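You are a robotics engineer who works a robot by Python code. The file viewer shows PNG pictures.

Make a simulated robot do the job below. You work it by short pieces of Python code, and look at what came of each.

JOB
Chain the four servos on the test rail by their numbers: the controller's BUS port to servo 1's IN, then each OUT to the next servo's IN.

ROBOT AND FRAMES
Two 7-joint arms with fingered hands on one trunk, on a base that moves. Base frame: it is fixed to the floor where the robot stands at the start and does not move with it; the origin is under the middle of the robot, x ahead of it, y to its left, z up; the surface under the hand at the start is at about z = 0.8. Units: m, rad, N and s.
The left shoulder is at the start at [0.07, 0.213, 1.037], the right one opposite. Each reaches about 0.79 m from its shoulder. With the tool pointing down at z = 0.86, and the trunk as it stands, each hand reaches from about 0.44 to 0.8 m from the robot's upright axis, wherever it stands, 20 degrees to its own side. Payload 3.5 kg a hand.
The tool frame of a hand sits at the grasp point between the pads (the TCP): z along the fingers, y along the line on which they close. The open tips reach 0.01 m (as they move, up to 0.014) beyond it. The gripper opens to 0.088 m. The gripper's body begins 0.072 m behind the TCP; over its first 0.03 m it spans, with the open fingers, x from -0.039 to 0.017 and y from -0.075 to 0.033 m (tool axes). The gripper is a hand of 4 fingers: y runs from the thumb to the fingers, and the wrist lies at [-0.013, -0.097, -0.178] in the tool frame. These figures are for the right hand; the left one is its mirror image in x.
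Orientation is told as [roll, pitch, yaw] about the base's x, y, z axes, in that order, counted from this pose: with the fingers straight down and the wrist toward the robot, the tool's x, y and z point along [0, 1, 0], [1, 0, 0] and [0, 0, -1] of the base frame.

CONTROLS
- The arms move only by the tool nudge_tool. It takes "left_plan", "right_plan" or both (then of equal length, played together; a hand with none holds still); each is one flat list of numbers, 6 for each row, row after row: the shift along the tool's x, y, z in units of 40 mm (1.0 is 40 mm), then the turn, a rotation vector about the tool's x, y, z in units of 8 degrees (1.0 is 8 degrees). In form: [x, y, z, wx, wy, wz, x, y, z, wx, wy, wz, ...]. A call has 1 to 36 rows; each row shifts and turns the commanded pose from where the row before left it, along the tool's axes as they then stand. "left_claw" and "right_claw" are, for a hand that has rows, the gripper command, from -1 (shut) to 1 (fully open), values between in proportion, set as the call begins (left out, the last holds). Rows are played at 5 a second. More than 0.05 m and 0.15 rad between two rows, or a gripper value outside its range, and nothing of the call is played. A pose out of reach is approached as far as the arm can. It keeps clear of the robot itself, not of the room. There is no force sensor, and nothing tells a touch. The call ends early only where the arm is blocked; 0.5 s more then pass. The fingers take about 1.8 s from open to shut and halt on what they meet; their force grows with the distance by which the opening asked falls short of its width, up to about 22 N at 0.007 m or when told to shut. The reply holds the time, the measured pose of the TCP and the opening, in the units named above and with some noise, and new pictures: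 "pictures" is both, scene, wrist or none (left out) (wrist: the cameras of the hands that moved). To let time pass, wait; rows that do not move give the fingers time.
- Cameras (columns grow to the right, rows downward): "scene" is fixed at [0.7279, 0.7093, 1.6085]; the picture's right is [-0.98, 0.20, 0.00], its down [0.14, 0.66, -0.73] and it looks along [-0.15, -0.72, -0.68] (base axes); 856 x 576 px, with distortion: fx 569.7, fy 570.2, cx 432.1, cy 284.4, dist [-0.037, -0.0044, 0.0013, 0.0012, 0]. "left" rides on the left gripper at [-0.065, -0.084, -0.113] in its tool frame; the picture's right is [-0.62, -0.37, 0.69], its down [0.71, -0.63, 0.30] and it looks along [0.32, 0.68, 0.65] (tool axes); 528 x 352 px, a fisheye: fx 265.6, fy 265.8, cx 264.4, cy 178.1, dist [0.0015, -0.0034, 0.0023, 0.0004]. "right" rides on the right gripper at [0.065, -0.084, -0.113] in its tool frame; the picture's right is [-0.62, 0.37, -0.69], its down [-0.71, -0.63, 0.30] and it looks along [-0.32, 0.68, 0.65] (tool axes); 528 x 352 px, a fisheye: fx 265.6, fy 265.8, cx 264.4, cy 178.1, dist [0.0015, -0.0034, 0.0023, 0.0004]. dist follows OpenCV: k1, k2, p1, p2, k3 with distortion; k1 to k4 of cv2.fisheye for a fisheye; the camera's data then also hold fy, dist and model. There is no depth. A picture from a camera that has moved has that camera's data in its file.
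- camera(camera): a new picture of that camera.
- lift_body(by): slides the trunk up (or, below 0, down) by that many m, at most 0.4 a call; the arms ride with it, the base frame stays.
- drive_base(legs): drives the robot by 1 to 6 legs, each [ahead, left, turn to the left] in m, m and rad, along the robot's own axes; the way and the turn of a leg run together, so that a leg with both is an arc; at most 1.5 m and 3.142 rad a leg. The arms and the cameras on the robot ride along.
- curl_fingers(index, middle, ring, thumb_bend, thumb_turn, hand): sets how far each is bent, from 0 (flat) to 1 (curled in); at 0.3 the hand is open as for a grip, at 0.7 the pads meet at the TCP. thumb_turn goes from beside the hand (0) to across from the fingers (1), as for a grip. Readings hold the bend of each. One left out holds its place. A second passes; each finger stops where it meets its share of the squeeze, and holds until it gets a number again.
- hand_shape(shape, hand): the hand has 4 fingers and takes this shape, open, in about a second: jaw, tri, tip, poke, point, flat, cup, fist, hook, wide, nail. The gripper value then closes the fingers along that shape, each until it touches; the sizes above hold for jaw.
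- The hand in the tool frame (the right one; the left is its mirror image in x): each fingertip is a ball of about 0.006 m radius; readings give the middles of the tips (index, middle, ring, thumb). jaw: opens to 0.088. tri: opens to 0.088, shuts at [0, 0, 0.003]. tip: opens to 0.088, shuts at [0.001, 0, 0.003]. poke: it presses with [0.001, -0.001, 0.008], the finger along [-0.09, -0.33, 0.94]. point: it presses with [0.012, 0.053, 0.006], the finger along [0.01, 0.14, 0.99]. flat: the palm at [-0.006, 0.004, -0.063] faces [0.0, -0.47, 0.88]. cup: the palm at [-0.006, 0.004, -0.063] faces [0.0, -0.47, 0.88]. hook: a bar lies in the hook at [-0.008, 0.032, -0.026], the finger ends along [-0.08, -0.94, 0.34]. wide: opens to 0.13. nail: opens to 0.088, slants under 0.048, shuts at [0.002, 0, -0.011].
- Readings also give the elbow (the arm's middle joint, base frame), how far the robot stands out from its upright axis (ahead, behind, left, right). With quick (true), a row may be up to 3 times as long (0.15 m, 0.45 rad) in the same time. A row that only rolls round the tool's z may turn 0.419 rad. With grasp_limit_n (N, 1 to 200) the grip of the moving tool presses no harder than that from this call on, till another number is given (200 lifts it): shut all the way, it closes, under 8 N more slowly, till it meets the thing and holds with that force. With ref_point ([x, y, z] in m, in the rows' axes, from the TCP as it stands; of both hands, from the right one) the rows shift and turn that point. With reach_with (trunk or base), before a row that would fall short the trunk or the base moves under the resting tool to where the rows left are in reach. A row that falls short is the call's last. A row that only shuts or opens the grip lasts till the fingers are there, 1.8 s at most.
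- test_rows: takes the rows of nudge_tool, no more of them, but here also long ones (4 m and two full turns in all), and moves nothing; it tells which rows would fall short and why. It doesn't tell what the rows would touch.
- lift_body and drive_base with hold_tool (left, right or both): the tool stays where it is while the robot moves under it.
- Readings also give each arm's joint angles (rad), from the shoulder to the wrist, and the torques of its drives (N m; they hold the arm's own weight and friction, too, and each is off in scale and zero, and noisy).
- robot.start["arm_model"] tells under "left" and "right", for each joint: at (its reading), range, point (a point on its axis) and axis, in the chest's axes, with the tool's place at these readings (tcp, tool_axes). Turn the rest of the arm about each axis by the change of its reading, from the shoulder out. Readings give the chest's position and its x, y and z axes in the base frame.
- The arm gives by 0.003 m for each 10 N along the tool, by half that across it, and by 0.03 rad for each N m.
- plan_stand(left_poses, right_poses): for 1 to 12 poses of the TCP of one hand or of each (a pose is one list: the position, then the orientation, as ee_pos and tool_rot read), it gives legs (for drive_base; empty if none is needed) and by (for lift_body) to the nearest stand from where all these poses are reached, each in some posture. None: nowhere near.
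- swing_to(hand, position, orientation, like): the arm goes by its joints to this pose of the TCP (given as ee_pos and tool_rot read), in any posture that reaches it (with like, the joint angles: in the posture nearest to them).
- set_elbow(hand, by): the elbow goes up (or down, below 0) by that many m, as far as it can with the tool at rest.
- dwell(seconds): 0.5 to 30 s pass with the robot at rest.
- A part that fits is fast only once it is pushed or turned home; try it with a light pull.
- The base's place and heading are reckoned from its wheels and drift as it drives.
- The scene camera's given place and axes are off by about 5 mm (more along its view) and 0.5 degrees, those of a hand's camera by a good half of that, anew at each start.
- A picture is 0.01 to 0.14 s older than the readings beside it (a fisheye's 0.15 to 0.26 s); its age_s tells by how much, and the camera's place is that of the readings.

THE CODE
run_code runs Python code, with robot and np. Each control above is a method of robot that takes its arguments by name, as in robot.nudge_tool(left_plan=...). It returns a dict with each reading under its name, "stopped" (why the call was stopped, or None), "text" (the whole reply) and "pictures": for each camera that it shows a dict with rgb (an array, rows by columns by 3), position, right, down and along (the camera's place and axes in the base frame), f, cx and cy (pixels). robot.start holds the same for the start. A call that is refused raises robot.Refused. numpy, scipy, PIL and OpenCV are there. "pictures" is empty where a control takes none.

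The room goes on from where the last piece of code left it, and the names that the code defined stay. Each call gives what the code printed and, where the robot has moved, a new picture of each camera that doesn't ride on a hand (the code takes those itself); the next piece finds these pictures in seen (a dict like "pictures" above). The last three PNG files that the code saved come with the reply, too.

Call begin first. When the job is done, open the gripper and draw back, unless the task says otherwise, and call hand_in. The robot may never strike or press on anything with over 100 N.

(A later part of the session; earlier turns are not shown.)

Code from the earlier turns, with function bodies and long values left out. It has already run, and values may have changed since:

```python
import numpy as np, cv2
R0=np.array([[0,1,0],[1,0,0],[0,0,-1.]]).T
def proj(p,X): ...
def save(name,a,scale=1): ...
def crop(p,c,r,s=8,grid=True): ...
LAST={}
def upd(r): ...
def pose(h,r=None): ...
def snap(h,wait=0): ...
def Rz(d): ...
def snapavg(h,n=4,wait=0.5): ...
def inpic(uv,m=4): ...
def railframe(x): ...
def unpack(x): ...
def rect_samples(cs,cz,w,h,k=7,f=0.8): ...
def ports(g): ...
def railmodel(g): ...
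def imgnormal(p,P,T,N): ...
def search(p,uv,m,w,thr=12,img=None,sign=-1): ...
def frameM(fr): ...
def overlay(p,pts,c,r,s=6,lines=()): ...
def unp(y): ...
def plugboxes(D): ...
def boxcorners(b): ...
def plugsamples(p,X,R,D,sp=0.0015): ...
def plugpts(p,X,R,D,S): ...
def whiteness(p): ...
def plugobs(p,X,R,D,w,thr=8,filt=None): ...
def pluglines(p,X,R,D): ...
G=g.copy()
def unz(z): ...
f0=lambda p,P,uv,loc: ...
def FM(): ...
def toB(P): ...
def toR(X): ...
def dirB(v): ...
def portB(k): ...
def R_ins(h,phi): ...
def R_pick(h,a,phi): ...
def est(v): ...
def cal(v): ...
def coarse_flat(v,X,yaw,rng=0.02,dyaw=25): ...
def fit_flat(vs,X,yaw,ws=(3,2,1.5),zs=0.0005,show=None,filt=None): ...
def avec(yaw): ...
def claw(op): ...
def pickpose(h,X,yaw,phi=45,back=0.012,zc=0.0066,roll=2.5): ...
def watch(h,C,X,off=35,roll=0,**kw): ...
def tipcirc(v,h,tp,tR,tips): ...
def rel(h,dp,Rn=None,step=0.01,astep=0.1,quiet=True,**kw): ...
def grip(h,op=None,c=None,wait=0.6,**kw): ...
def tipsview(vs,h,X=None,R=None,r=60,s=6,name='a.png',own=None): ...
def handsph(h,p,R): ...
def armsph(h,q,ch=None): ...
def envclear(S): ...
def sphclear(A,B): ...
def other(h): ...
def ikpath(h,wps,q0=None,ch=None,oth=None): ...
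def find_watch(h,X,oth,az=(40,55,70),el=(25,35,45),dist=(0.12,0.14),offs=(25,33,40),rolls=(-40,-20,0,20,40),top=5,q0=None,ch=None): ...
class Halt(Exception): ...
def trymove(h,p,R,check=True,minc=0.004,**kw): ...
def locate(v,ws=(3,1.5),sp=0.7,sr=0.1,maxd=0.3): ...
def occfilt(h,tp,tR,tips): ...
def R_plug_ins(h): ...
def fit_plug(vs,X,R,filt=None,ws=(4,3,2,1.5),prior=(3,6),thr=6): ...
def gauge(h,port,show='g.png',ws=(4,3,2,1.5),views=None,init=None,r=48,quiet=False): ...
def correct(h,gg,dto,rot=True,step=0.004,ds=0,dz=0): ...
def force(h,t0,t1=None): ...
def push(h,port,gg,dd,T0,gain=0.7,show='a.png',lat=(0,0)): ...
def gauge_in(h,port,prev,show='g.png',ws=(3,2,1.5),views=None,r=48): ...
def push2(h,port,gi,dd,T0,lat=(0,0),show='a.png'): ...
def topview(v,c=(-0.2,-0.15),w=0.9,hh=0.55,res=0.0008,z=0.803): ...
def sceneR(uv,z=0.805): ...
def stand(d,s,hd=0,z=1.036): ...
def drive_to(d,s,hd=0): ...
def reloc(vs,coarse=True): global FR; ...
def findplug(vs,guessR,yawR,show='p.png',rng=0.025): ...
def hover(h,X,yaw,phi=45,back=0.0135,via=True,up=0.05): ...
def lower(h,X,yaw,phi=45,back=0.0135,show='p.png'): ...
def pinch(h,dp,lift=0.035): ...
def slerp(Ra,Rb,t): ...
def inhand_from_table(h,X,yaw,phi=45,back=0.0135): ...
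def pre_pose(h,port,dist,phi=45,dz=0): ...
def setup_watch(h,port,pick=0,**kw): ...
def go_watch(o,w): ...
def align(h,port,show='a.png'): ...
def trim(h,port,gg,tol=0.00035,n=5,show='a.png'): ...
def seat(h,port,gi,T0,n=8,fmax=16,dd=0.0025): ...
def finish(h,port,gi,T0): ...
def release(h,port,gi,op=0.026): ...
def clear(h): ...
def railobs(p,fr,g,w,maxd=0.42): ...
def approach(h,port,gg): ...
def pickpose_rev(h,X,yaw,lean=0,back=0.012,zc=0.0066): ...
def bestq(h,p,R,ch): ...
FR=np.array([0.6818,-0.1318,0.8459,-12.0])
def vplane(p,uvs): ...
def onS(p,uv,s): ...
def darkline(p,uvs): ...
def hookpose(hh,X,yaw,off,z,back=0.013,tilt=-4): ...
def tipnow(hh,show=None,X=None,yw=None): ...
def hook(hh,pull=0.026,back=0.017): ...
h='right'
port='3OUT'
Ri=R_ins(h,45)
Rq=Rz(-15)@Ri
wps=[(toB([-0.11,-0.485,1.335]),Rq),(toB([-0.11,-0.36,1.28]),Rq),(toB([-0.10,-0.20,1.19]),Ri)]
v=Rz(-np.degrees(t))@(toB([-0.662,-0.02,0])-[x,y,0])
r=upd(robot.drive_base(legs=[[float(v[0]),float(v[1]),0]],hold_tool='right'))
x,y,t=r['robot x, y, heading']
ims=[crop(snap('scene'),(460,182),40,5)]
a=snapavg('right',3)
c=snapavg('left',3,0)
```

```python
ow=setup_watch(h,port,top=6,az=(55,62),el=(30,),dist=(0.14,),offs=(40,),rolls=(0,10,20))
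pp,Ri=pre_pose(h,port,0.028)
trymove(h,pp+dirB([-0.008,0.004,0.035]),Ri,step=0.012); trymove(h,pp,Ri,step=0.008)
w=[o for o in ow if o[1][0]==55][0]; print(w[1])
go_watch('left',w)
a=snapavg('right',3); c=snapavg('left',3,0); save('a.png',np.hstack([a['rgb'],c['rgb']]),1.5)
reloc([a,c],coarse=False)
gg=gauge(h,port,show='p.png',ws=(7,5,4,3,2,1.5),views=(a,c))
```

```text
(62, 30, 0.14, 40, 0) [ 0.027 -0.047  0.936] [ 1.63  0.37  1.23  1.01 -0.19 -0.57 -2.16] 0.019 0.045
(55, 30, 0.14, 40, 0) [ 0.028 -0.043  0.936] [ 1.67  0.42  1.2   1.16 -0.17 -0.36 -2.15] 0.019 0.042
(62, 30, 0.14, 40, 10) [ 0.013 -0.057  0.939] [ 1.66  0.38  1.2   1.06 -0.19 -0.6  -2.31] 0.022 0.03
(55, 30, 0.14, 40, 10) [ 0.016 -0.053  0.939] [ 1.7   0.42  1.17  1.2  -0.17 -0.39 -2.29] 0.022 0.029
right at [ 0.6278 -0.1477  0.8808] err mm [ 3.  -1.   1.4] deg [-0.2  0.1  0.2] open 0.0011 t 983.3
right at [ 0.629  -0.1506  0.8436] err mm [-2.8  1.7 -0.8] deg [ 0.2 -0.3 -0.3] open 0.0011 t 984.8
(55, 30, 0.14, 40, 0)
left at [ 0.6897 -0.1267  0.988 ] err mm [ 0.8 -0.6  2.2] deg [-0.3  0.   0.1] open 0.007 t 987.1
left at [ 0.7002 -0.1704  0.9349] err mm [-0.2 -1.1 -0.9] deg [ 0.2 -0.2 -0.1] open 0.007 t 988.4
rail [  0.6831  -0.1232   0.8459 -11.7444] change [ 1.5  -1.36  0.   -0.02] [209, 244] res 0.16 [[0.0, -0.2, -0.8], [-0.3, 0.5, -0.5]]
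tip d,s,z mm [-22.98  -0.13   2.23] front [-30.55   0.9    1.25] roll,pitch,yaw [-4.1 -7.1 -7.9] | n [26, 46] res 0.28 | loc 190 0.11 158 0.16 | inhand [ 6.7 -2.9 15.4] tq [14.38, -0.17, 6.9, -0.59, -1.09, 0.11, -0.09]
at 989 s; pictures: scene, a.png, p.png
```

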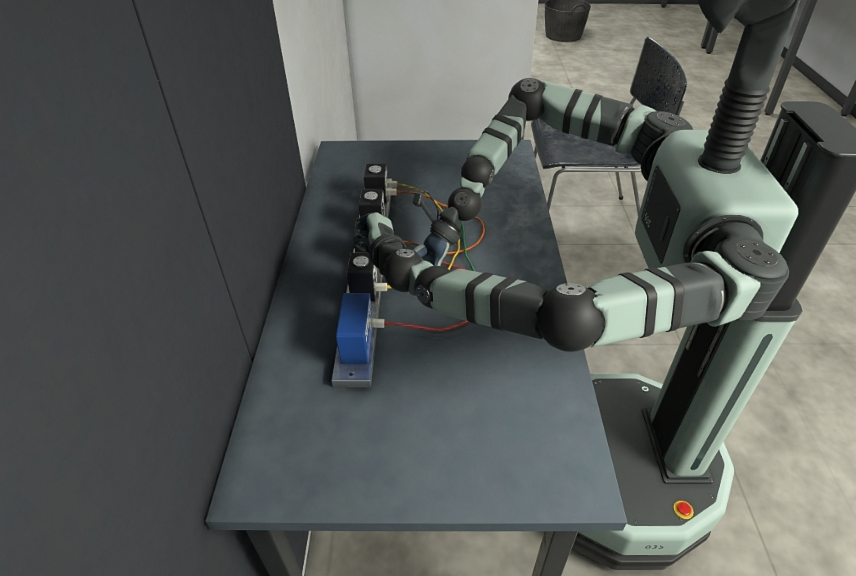

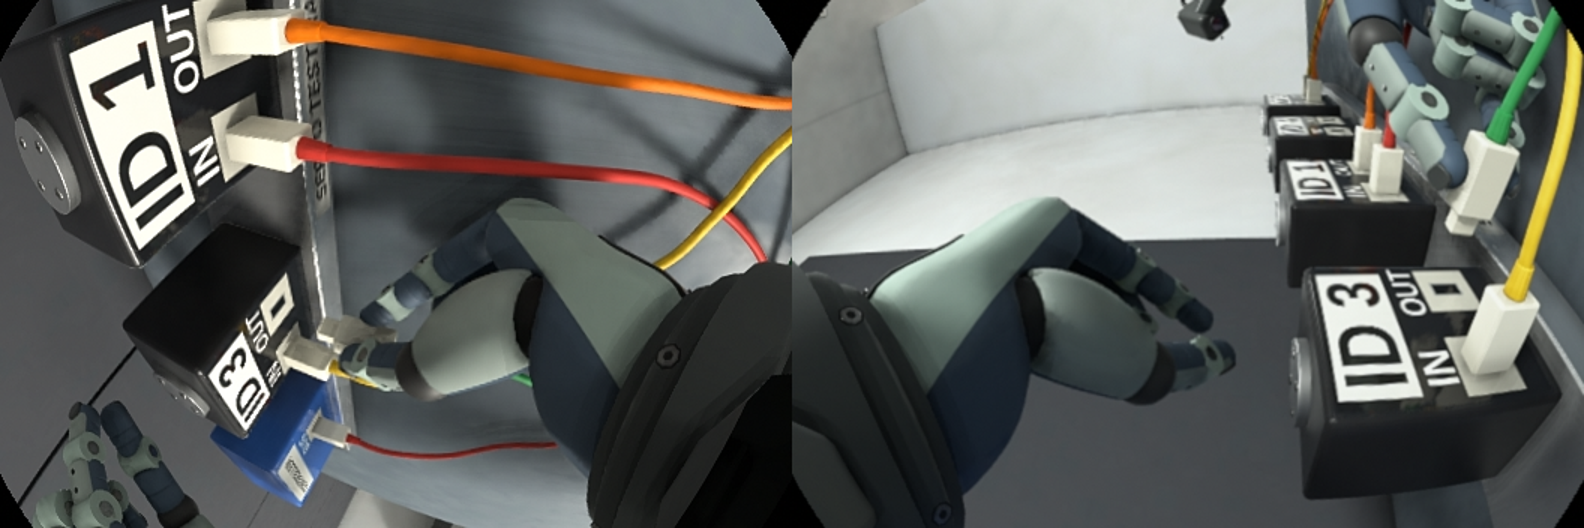

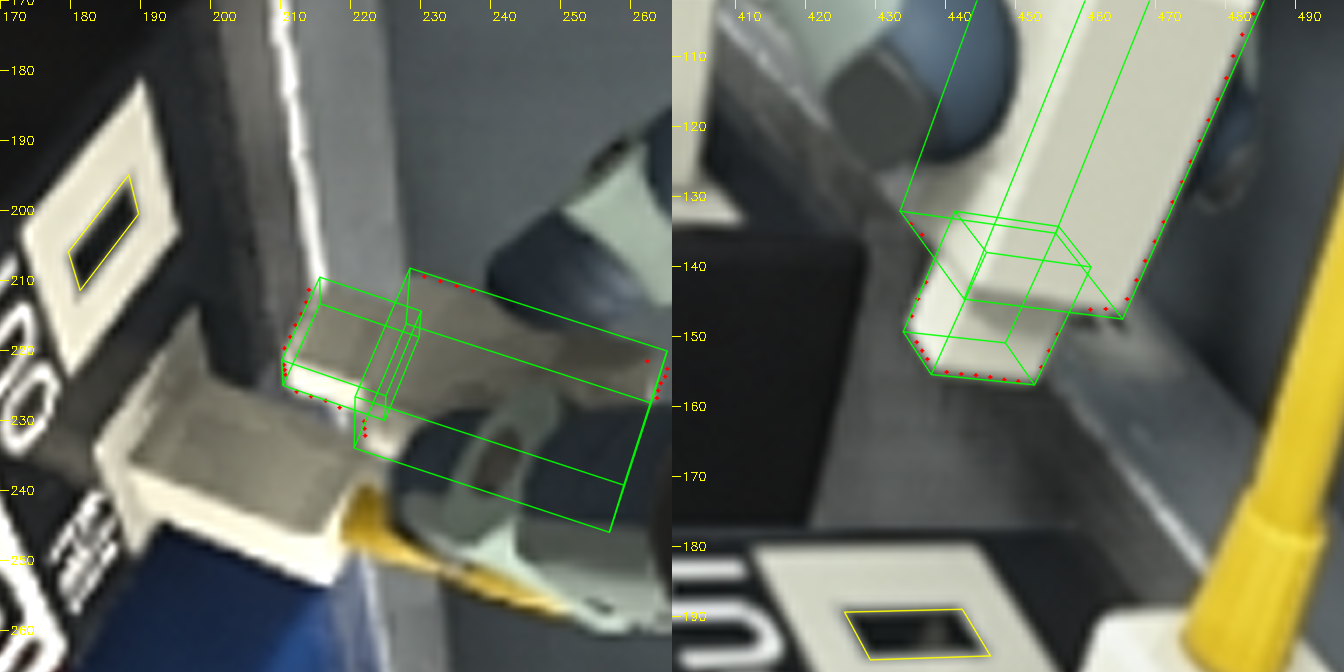

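```python
gg=gauge(h,port,show=None,ws=(3,2,1.5))
correct(h,gg,-0.014); gg=gauge(h,port,show=None)
correct(h,gg,-0.007,rot=np.abs(gg['rv']).max()>1.5); gg=gauge(h,port,show='p.png',ws=(2.5,2,1.5))
rel(h,dirB([-0.003-gg['tip'][0],-0.7*gg['tip'][1],-0.7*gg['tip'][2]]),step=0.002); gg=gauge(h,port,show='b.png',ws=(2,1.5,1.2))
a,c=gg['views']; save('a.png',np.hstack([a['rgb'],c['rgb']]),1.5); print(LAST['right_fingertips'])
```

```text
tip d,s,z mm [-23.04  -0.13   2.17] front [-30.61   0.93   1.21] roll,pitch,yaw [-3.2 -7.  -8.1] | n [26, 46] res 0.31 | loc 189 0.13 158 0.17 | inhand [ 6.7 -2.7 15.2] tq [14.57, -0.19, 6.91, -0.64, -1.1, 0.11, -0.09]
tip d,s,z mm [-13.93  -0.36  -0.03] front [-21.63  -0.35  -0.17] roll,pitch,yaw [ 1.9 -1.1 -0.1] | n [22, 49] res 0.23 | loc 148 0.16 158 0.16 | inhand [ 6.7 -3.  15.3] tq [15.33, -0.01, 6.88, -0.88, -1.12, 0.03, -0.09]
tip d,s,z mm [-5.64  0.46 -0.68] front [-13.34   0.18  -0.78] roll,pitch,yaw [ 0.7 -0.7  2.1] | n [20, 46] res 0.18 | loc 72 0.26 148 0.18 | inhand [ 8.  -4.4 14.9] tq [15.44, -0.14, 6.81, -1.17, -1.1, 0.0, -0.1]
tip d,s,z mm [-5.02  1.64  0.55] front [-12.72   1.66   0.7 ] roll,pitch,yaw [ 1.   1.2 -0.1] | n [12, 46] res 0.19 | loc 24 0.34 144 0.18 | inhand [ 7.8 -4.2 14.6] tq [15.51, -0.14, 6.76, -1.15, -1.1, 0.02, -0.09]
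[[0.001, 0.0071, 0.0038], [-0.0073, -0.0022, -0.0493], [-0.0207, -0.0038, -0.0547], [-0.0026, -0.0133, 0.0029]]
at 995 s; pictures: scene, p.png, b.png, a.png
```

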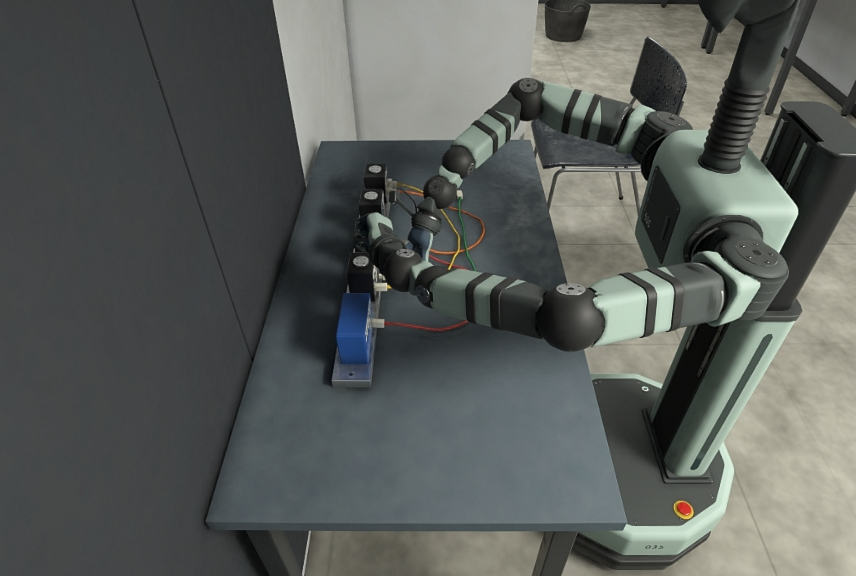

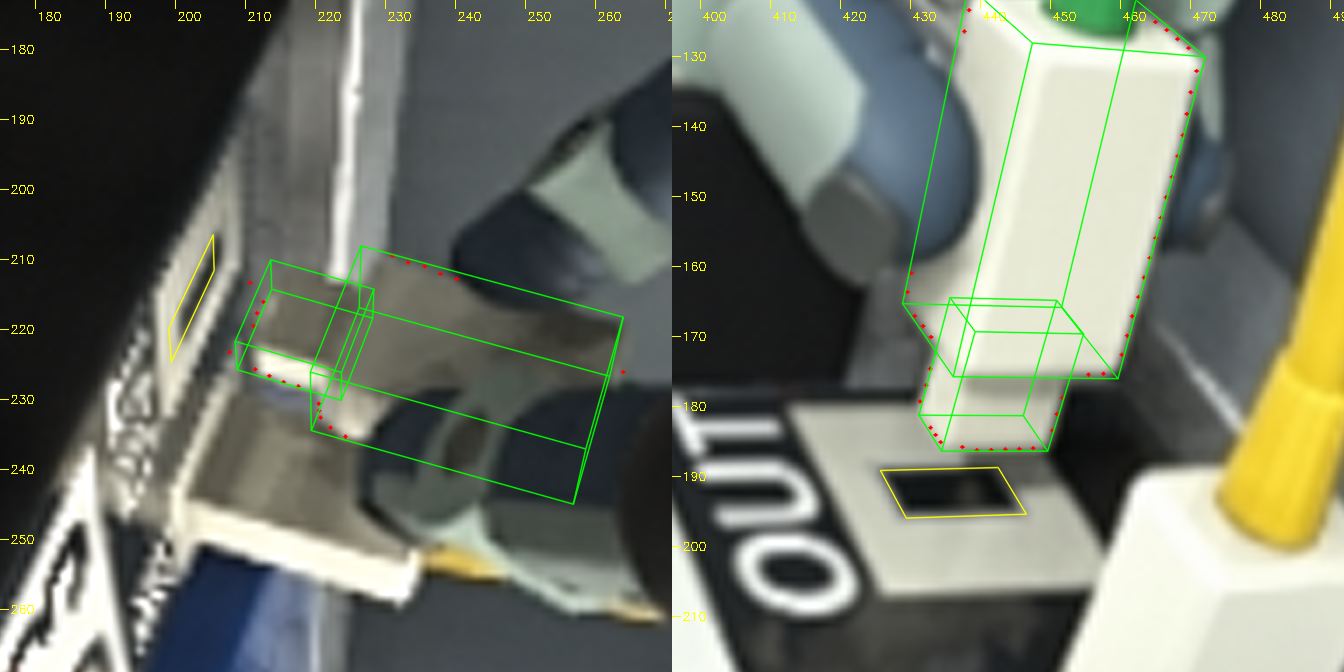

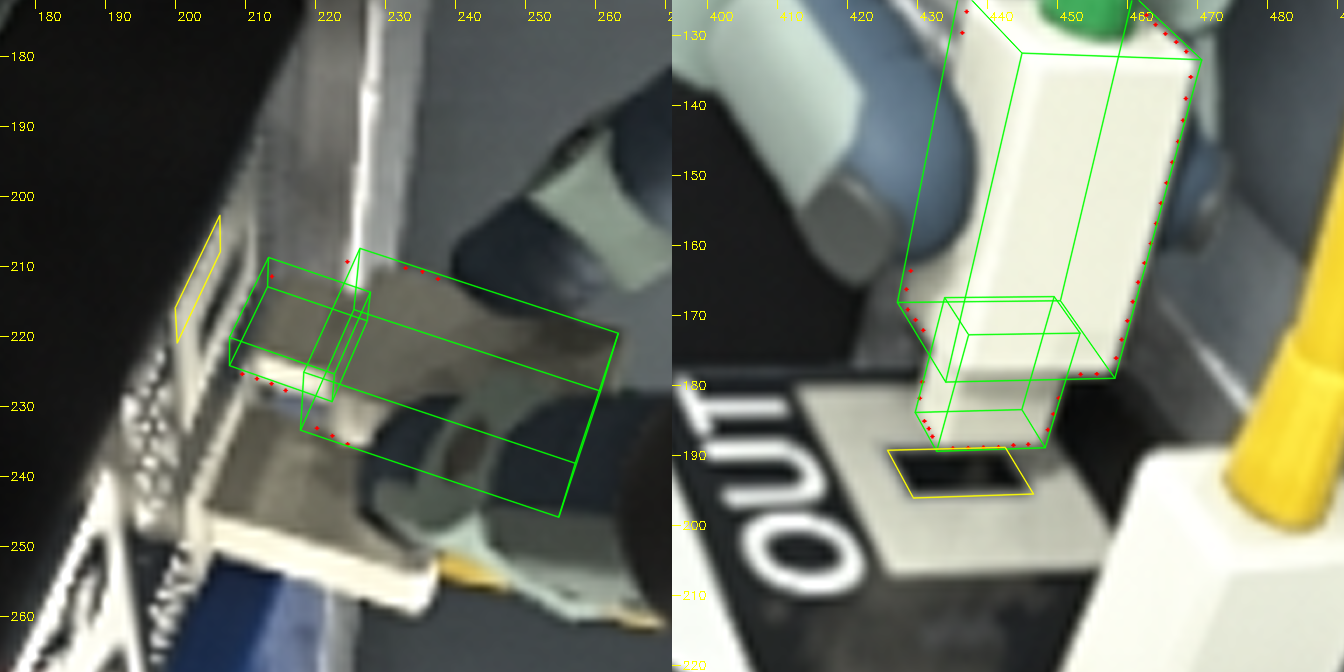

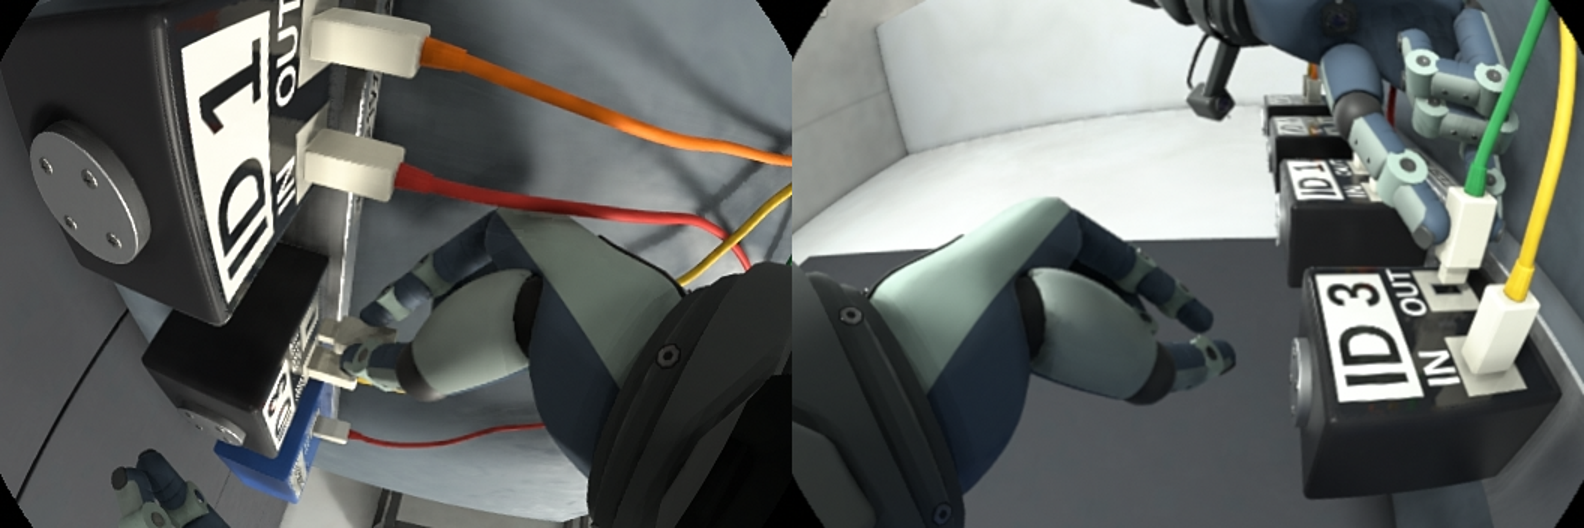

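```python
o,M=frameM(FR); P0,T_,N_,I_=railmodel(G); P=P0@M.T+o
ca=cal(a); print(toR(ca['position']))
im=cv2.resize(a['rgb'],None,fx=3,fy=3,interpolation=cv2.INTER_CUBIC)
uv=proj(ca,P); v=P-ca['position']; cosi=(v@M[:,0])/np.linalg.norm(v,axis=1)
for q,ci in zip(uv,cosi):
    if inpic(q[None])[0]: cv2.circle(im,(int(q[0]*3+1),int(q[1]*3+1)),2,(0,255,0) if ci>0.2 else (255,0,0),-1)
save('p.png',im[:, :1000])
print(locate(a)[1:],locate(a,ws=(6,4,3,1.5))[1:])
```

```text
[-0.0367 -0.1718  0.9313]
(array([ 0.2395, -0.3204,  0.1849,  0.0014, -0.0002, -0.0089]), 24, np.float64(0.34439641522959585)) (array([-1.3555, -1.3055, -1.6655,  0.0233,  0.0316,  0.0807]), 107, np.float64(0.15643567822609292))
at 995 s; pictures: p.png
```

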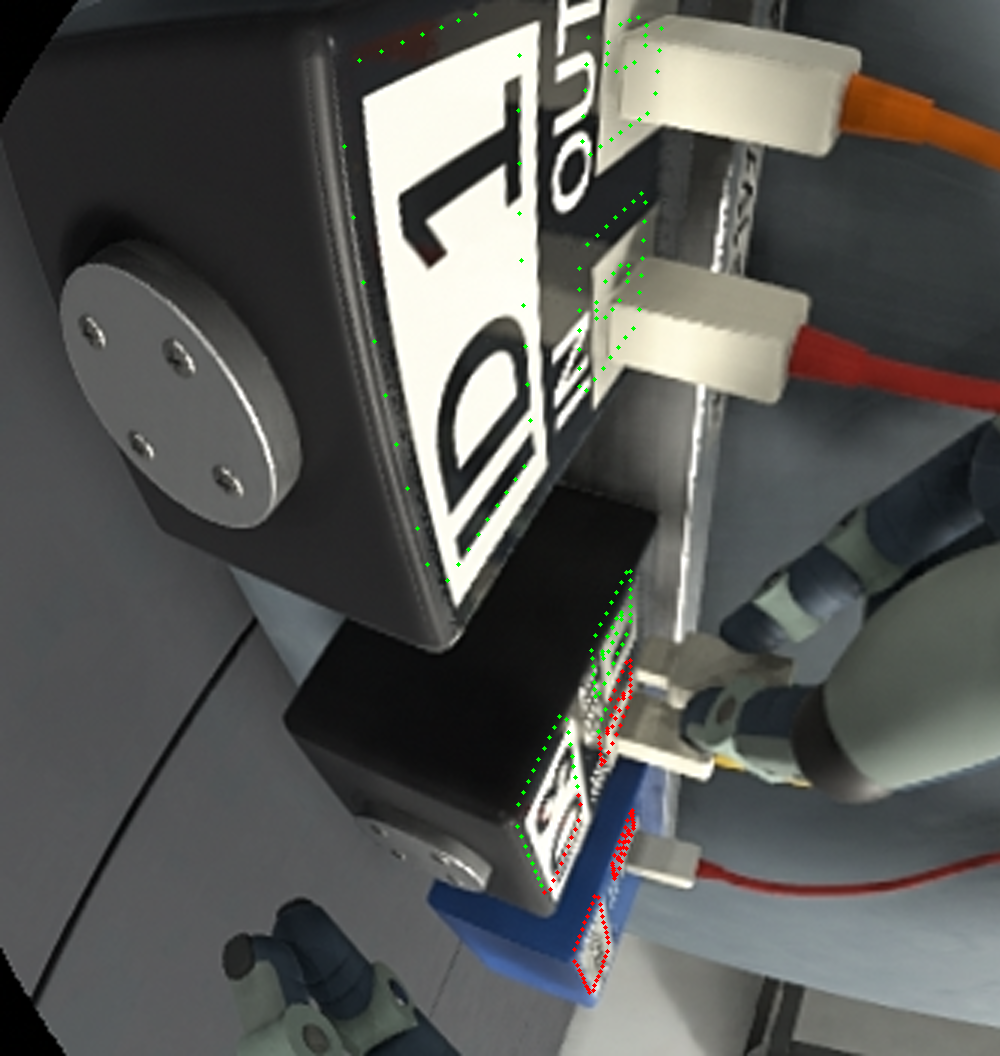

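```python
_loc0=globals().get('_loc0',locate)
def locate(v,ws=None,sp=1.2,sr=0.1,maxd=0.3): return _loc0(v,ws or (6,4,3,1.5),sp,sr,maxd)
gg=gauge(h,port,show=None,ws=(4,3,2,1.5,1.2),views=gg['views'])
gg=gauge(h,port,show='b.png',ws=(2,1.5,1.2))
```

```text
tip d,s,z mm [-4.92  1.51  0.46] front [-12.62   1.5    0.58] roll,pitch,yaw [0.9 0.9 0.1] | n [20, 48] res 0.18 | loc 107 0.15 144 0.18 | inhand [ 5.7 -2.9 14.9] tq [15.51, -0.14, 6.76, -1.15, -1.1, 0.02, -0.09]
tip d,s,z mm [-4.63  1.22 -0.57] front [-12.28   1.44   0.22] roll,pitch,yaw [ 2.6  5.9 -1.8] | n [19, 48] res 0.18 | loc 107 0.15 144 0.17 | inhand [ 6.1 -2.6 15.1] tq [15.63, 0.01, 6.78, -1.15, -1.09, 0.02, -0.1]
at 996 s; pictures: scene, b.png
```

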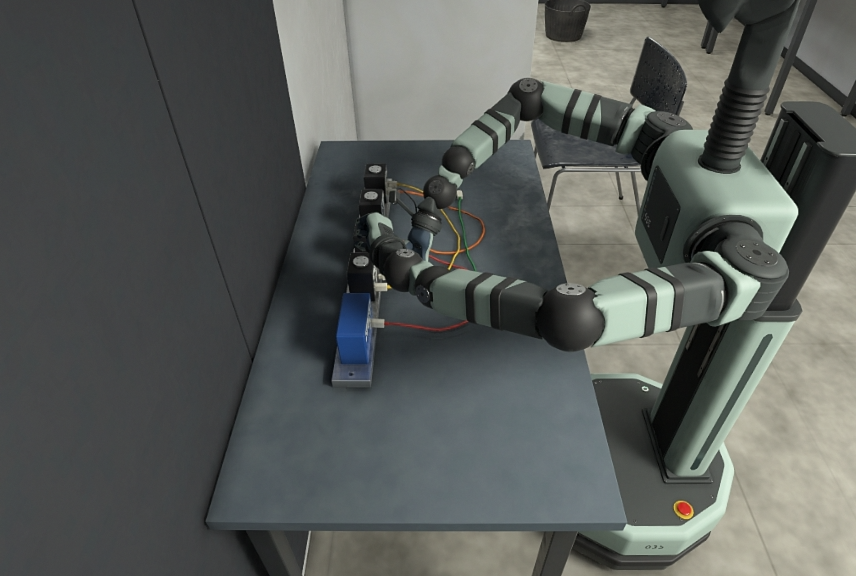

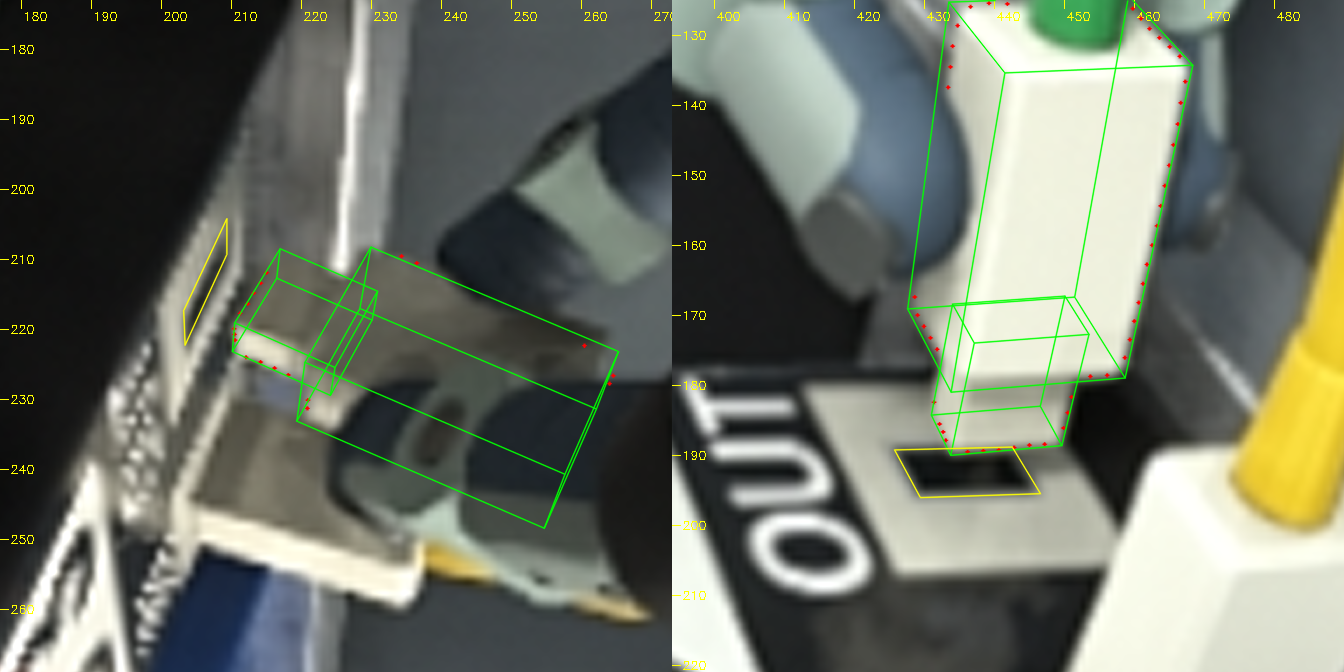

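```python
for i in range(5): r=upd(robot.dwell(seconds=0.6)); print(r['right_opening'],r['right_fingertips'][0],r['right_fingertips'][3])
gg=gauge(h,port,show='b.png',ws=(3,2,1.5,1.2))
```

```text
0.0012 [0.001, 0.0071, 0.0038] [0.0003, -0.0129, 0.0033]
0.0012 [0.001, 0.0071, 0.0038] [0.0003, -0.0129, 0.0033]
0.0011 [0.001, 0.0071, 0.0038] [-0.0017, -0.0133, 0.0033]
0.0011 [0.001, 0.0071, 0.0038] [-0.0019, -0.0121, 0.0034]
0.0011 [0.001, 0.0071, 0.0038] [-0.0019, -0.0121, 0.0034]
tip d,s,z mm [-5.33  1.91  0.77] front [-13.03   2.04   0.95] roll,pitch,yaw [ 1.6  1.3 -1. ] | n [19, 46] res 0.19 | loc 108 0.15 146 0.17 | inhand [ 5.3 -3.3 15.3] tq [15.55, -0.04, 6.72, -1.17, -1.1, 0.02, -0.1]
at 999 s; pictures: scene, b.png
```

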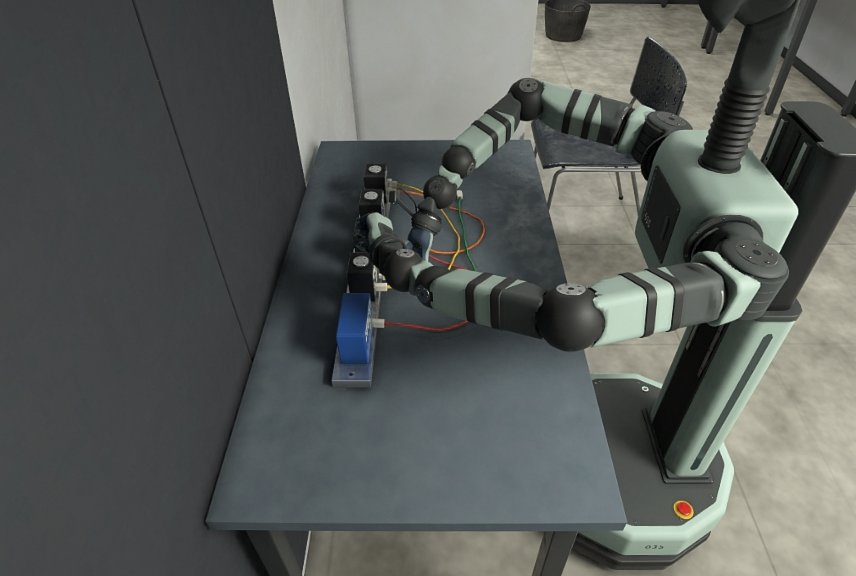

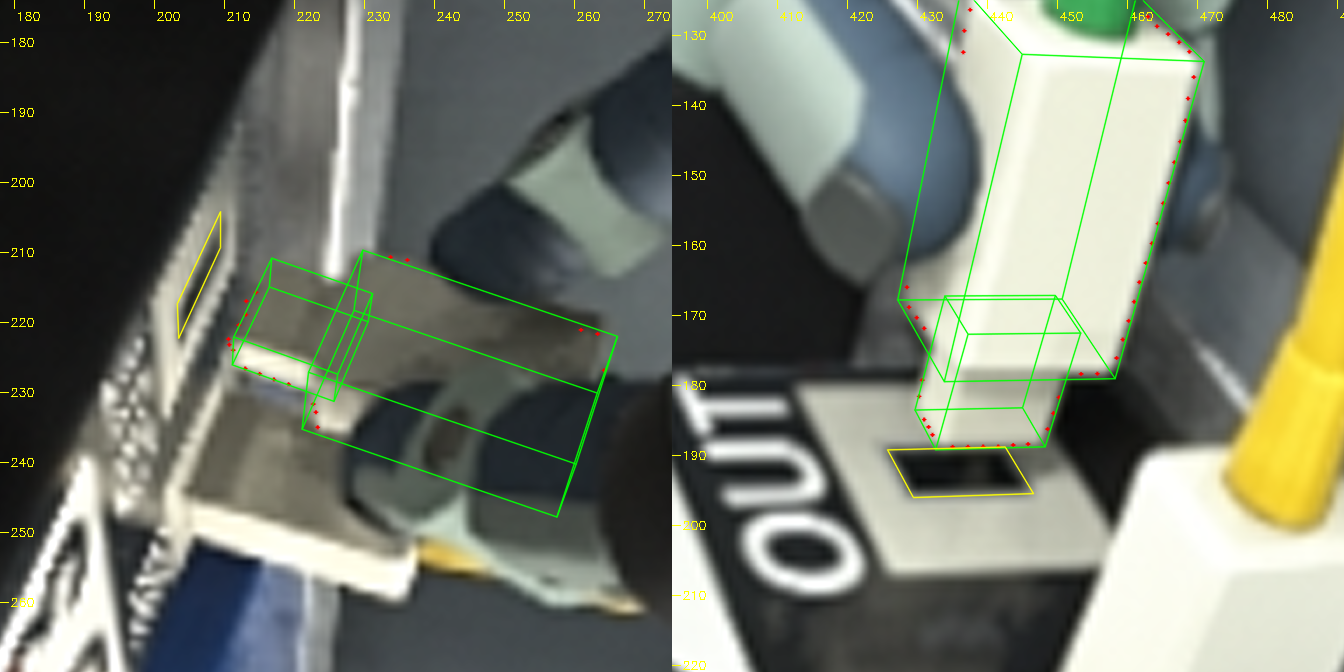

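```python
rel(h,dirB([0.003,-0.0016,-0.0006]),step=0.002); gg=gauge(h,port,show='a.png',ws=(3,2,1.5,1.2))
gg=trim(h,port,gg,n=3); T0=list(LAST[h+'_joint torques']); print(LAST['right_fingertips'][3])
if np.abs(gg['tip'][1:]).max()<0.0005 and np.abs(gg['rv'][1:]).max()<3:
    gi=dict(gg); gi['tip']=np.array([0.0005,0,0]); gi=push2(h,port,gi,-gg['tip'][0]+0.003,T0,show='b.png')
```

```text
tip d,s,z mm [-1.17 -0.07  0.27] front [-8.85 -0.28 -0.16] roll,pitch,yaw [-2.1 -3.3  1.5] | n [11, 44] res 0.23 | loc 85 0.14 140 0.17 | inhand [ 5.7 -3.7 15.6] tq [15.63, 0.26, 6.64, -1.18, -1.03, 0.06, -0.08]
[-0.0009, -0.0127, 0.0029]
at 1000 s; pictures: scene, a.png
```

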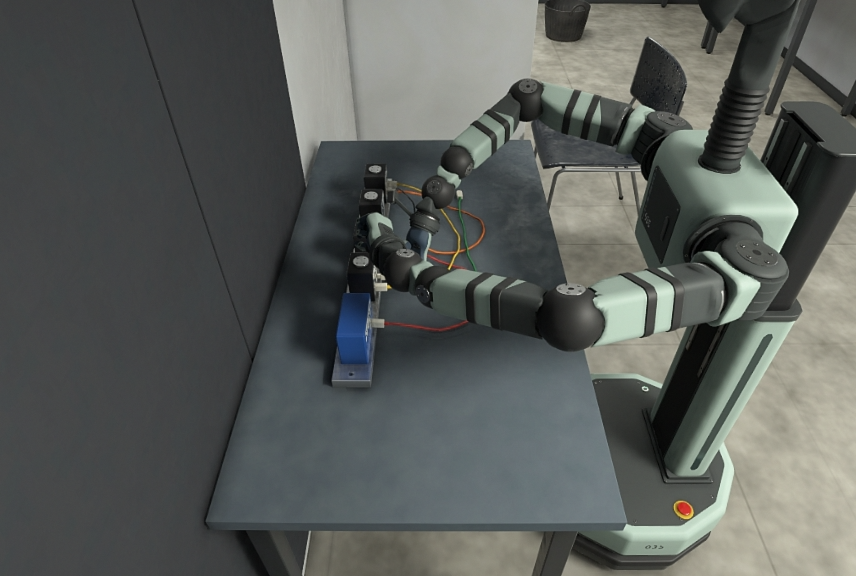

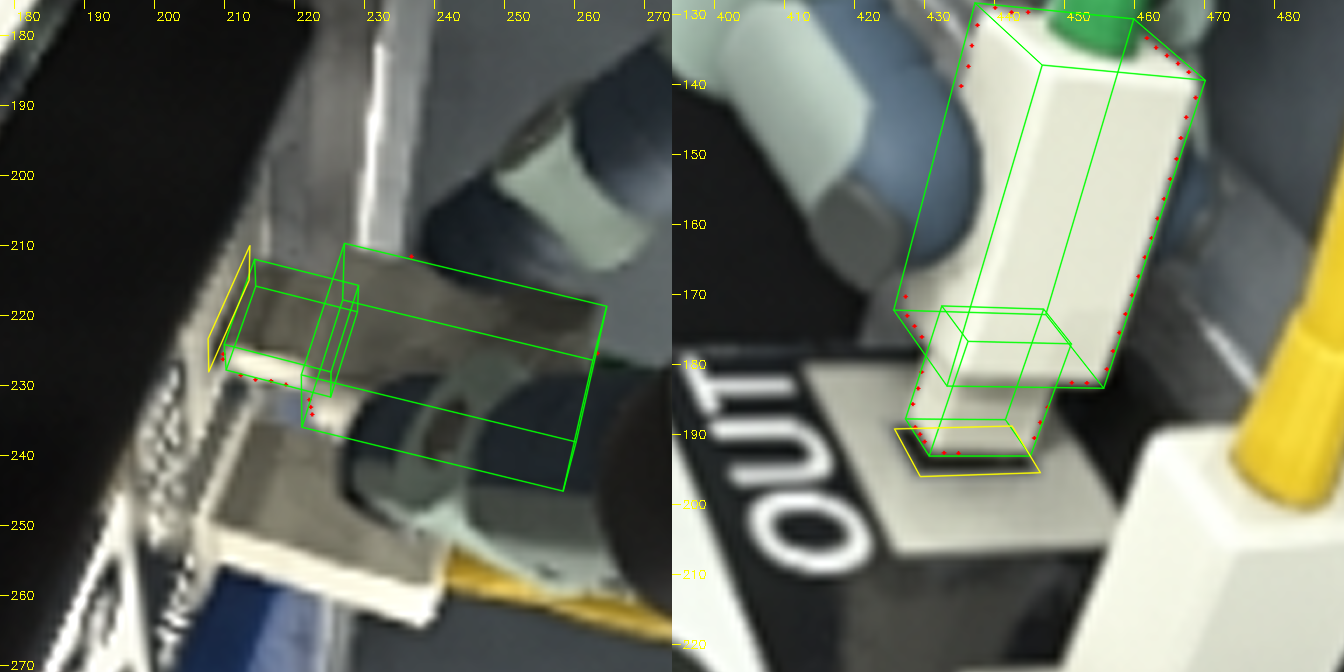

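```python
gi=dict(gg); gi['tip']=np.array([0.0005,0,0]); gi=push2(h,port,gi,0.004,T0,show='b.png')
```

```text
gap mm 6.75 s,z [-0.08  0.05] roll,pitch,yaw [-0.2 -1.3  3.4] | n 36 score 30 | loc 136 0.18 | inhand [ 6.3 -3.6 14.6] tq [16.41, -0.04, 6.85, -2.59, -1.2, 0.38, -0.06]
   force [ 2.3  0.4 -0. ] tips [0.0013, 0.0082, 0.0041] [-0.0013, -0.0122, 0.0033]
at 1002 s; pictures: scene, b.png
```

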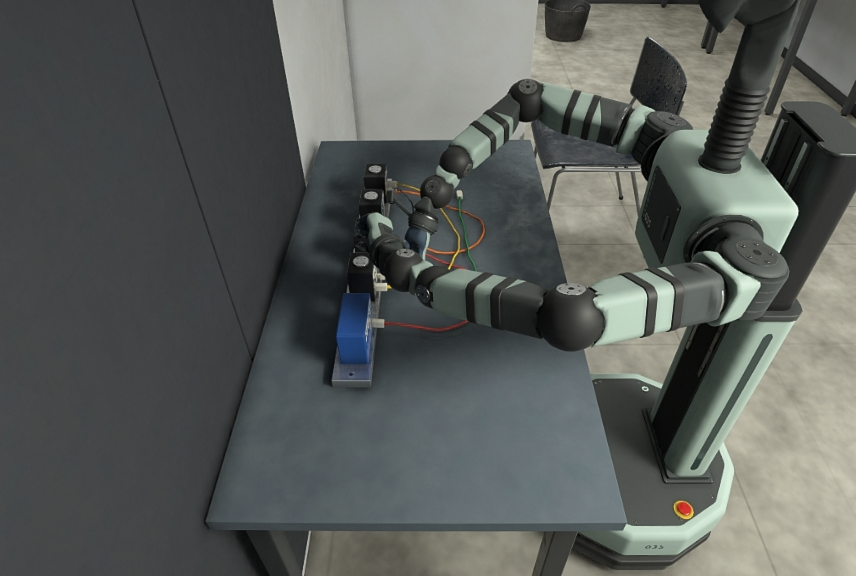

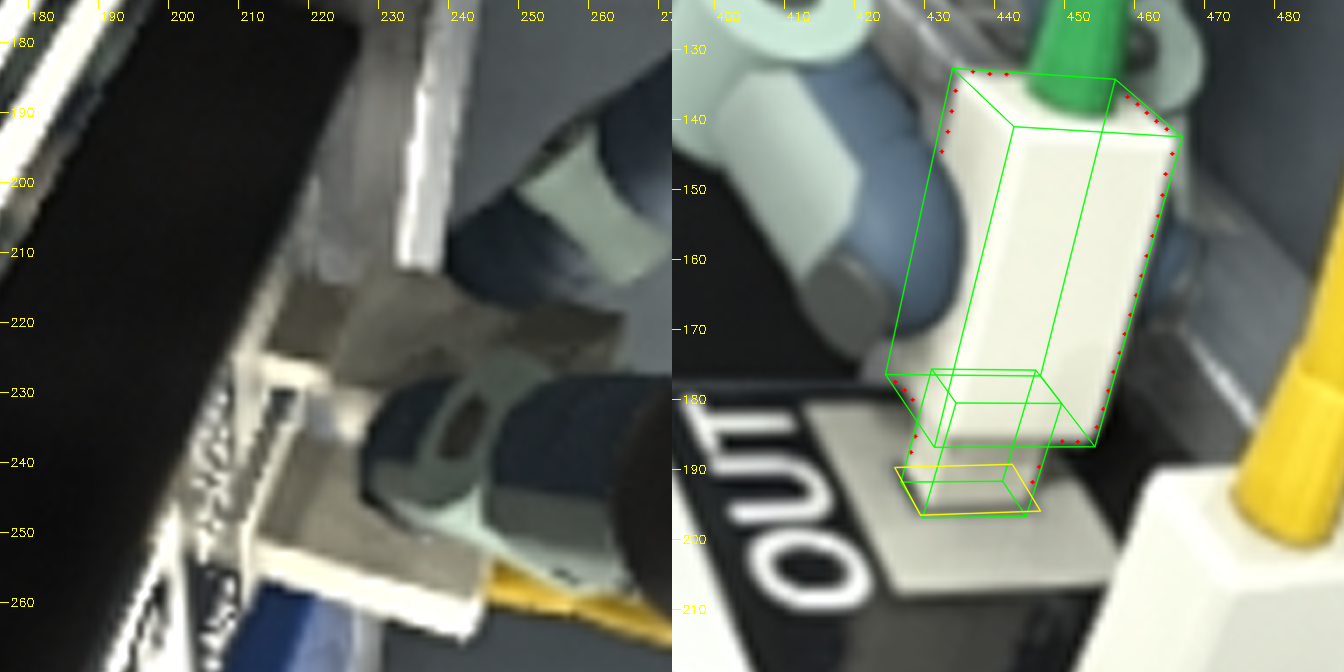

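```python
gi=seat(h,port,gi,T0,n=3)
```

```text
gap mm 6.26 s,z [-0.09  0.06] roll,pitch,yaw [ 0.2 -1.6  2.6] | n 33 score 27 | loc 135 0.19 | inhand [ 5.7 -3.3 14.2] tq [16.64, 0.79, 7.12, -3.22, -1.52, 0.72, -0.04]
   force [4.1 0.4 0.8] tips [0.0013, 0.0082, 0.0041] [-0.0013, -0.0122, 0.0033]
gap mm 5.07 s,z [-0.07  0.03] roll,pitch,yaw [ 0.4 -0.4  1.4] | n 31 score 28 | loc 138 0.20 | inhand [ 5.5 -3.8 12.9] tq [17.57, 0.46, 7.96, -4.26, -1.99, 1.22, 0.01]
   force [8.1 2.1 0.7] tips [0.0019, 0.0077, 0.0047] [-0.0025, -0.0109, 0.0029]
gap mm 1.38 s,z [-0.14  0.14] roll,pitch,yaw [0.5 1.5 1.3] | n 31 score 27 | loc 118 0.17 | inhand [ 5.8 -3.4 12.7] tq [17.82, 0.88, 7.82, -4.07, -1.91, 1.18, 0.0]
   force [7.  1.1 1.3] tips [0.0008, 0.0077, 0.0047] [-0.0022, -0.0121, 0.0027]
at 1006 s; pictures: scene, a.png
```

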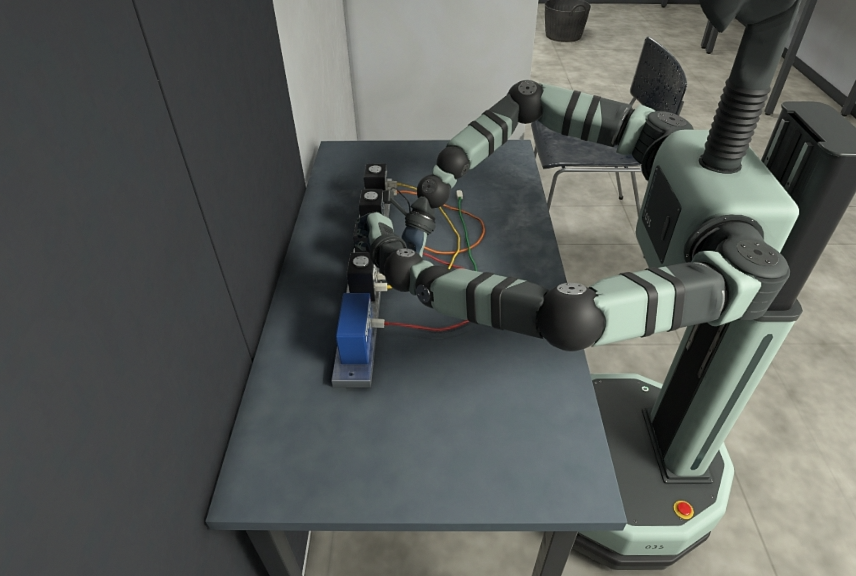

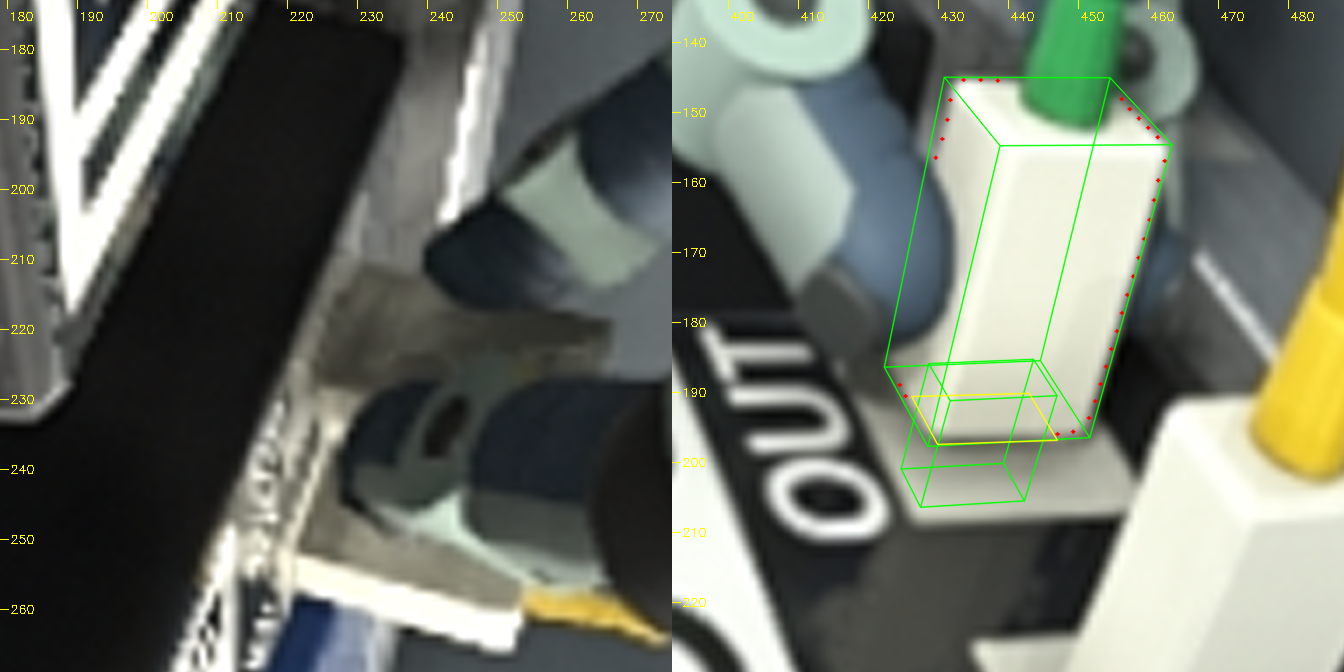

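```python
gi=seat(h,port,gi,T0,n=2,dd=0.002)
a,c=gi['views']; save('b.png',np.hstack([a['rgb'],c['rgb']]),1.5)
tp,tR=gi['tp'],gi['tR']
for q in [(0.018,0.035,-0.075),(0.018,0.02,-0.09),(0.018,0.0,-0.10),(0.018,0.02,-0.06)]: print(q,toR(tp+tR@np.array(q)))
```

```text
gap mm -0.07 s,z [-0.12  0.14] roll,pitch,yaw [ 2.1 -1.   2. ] | n 25 score 24 | loc 111 0.14 | inhand [ 7.4 -4.  13.6] tq [17.13, 0.4, 7.49, -4.46, -1.81, 1.28, 0.03]
   force [ 8.7  2.2 -0.3] tips [0.0008, 0.0077, 0.0047] [-0.0022, -0.0121, 0.0027]
(0.018, 0.035, -0.075) [-0.0501 -0.1105  0.8126]
(0.018, 0.02, -0.09) [-0.0569 -0.1228  0.8286]
(0.018, 0.0, -0.1) [-0.0599 -0.1312  0.8491]
(0.018, 0.02, -0.06) [-0.039  -0.0988  0.8264]
at 1008 s; pictures: scene, a.png, b.png
```

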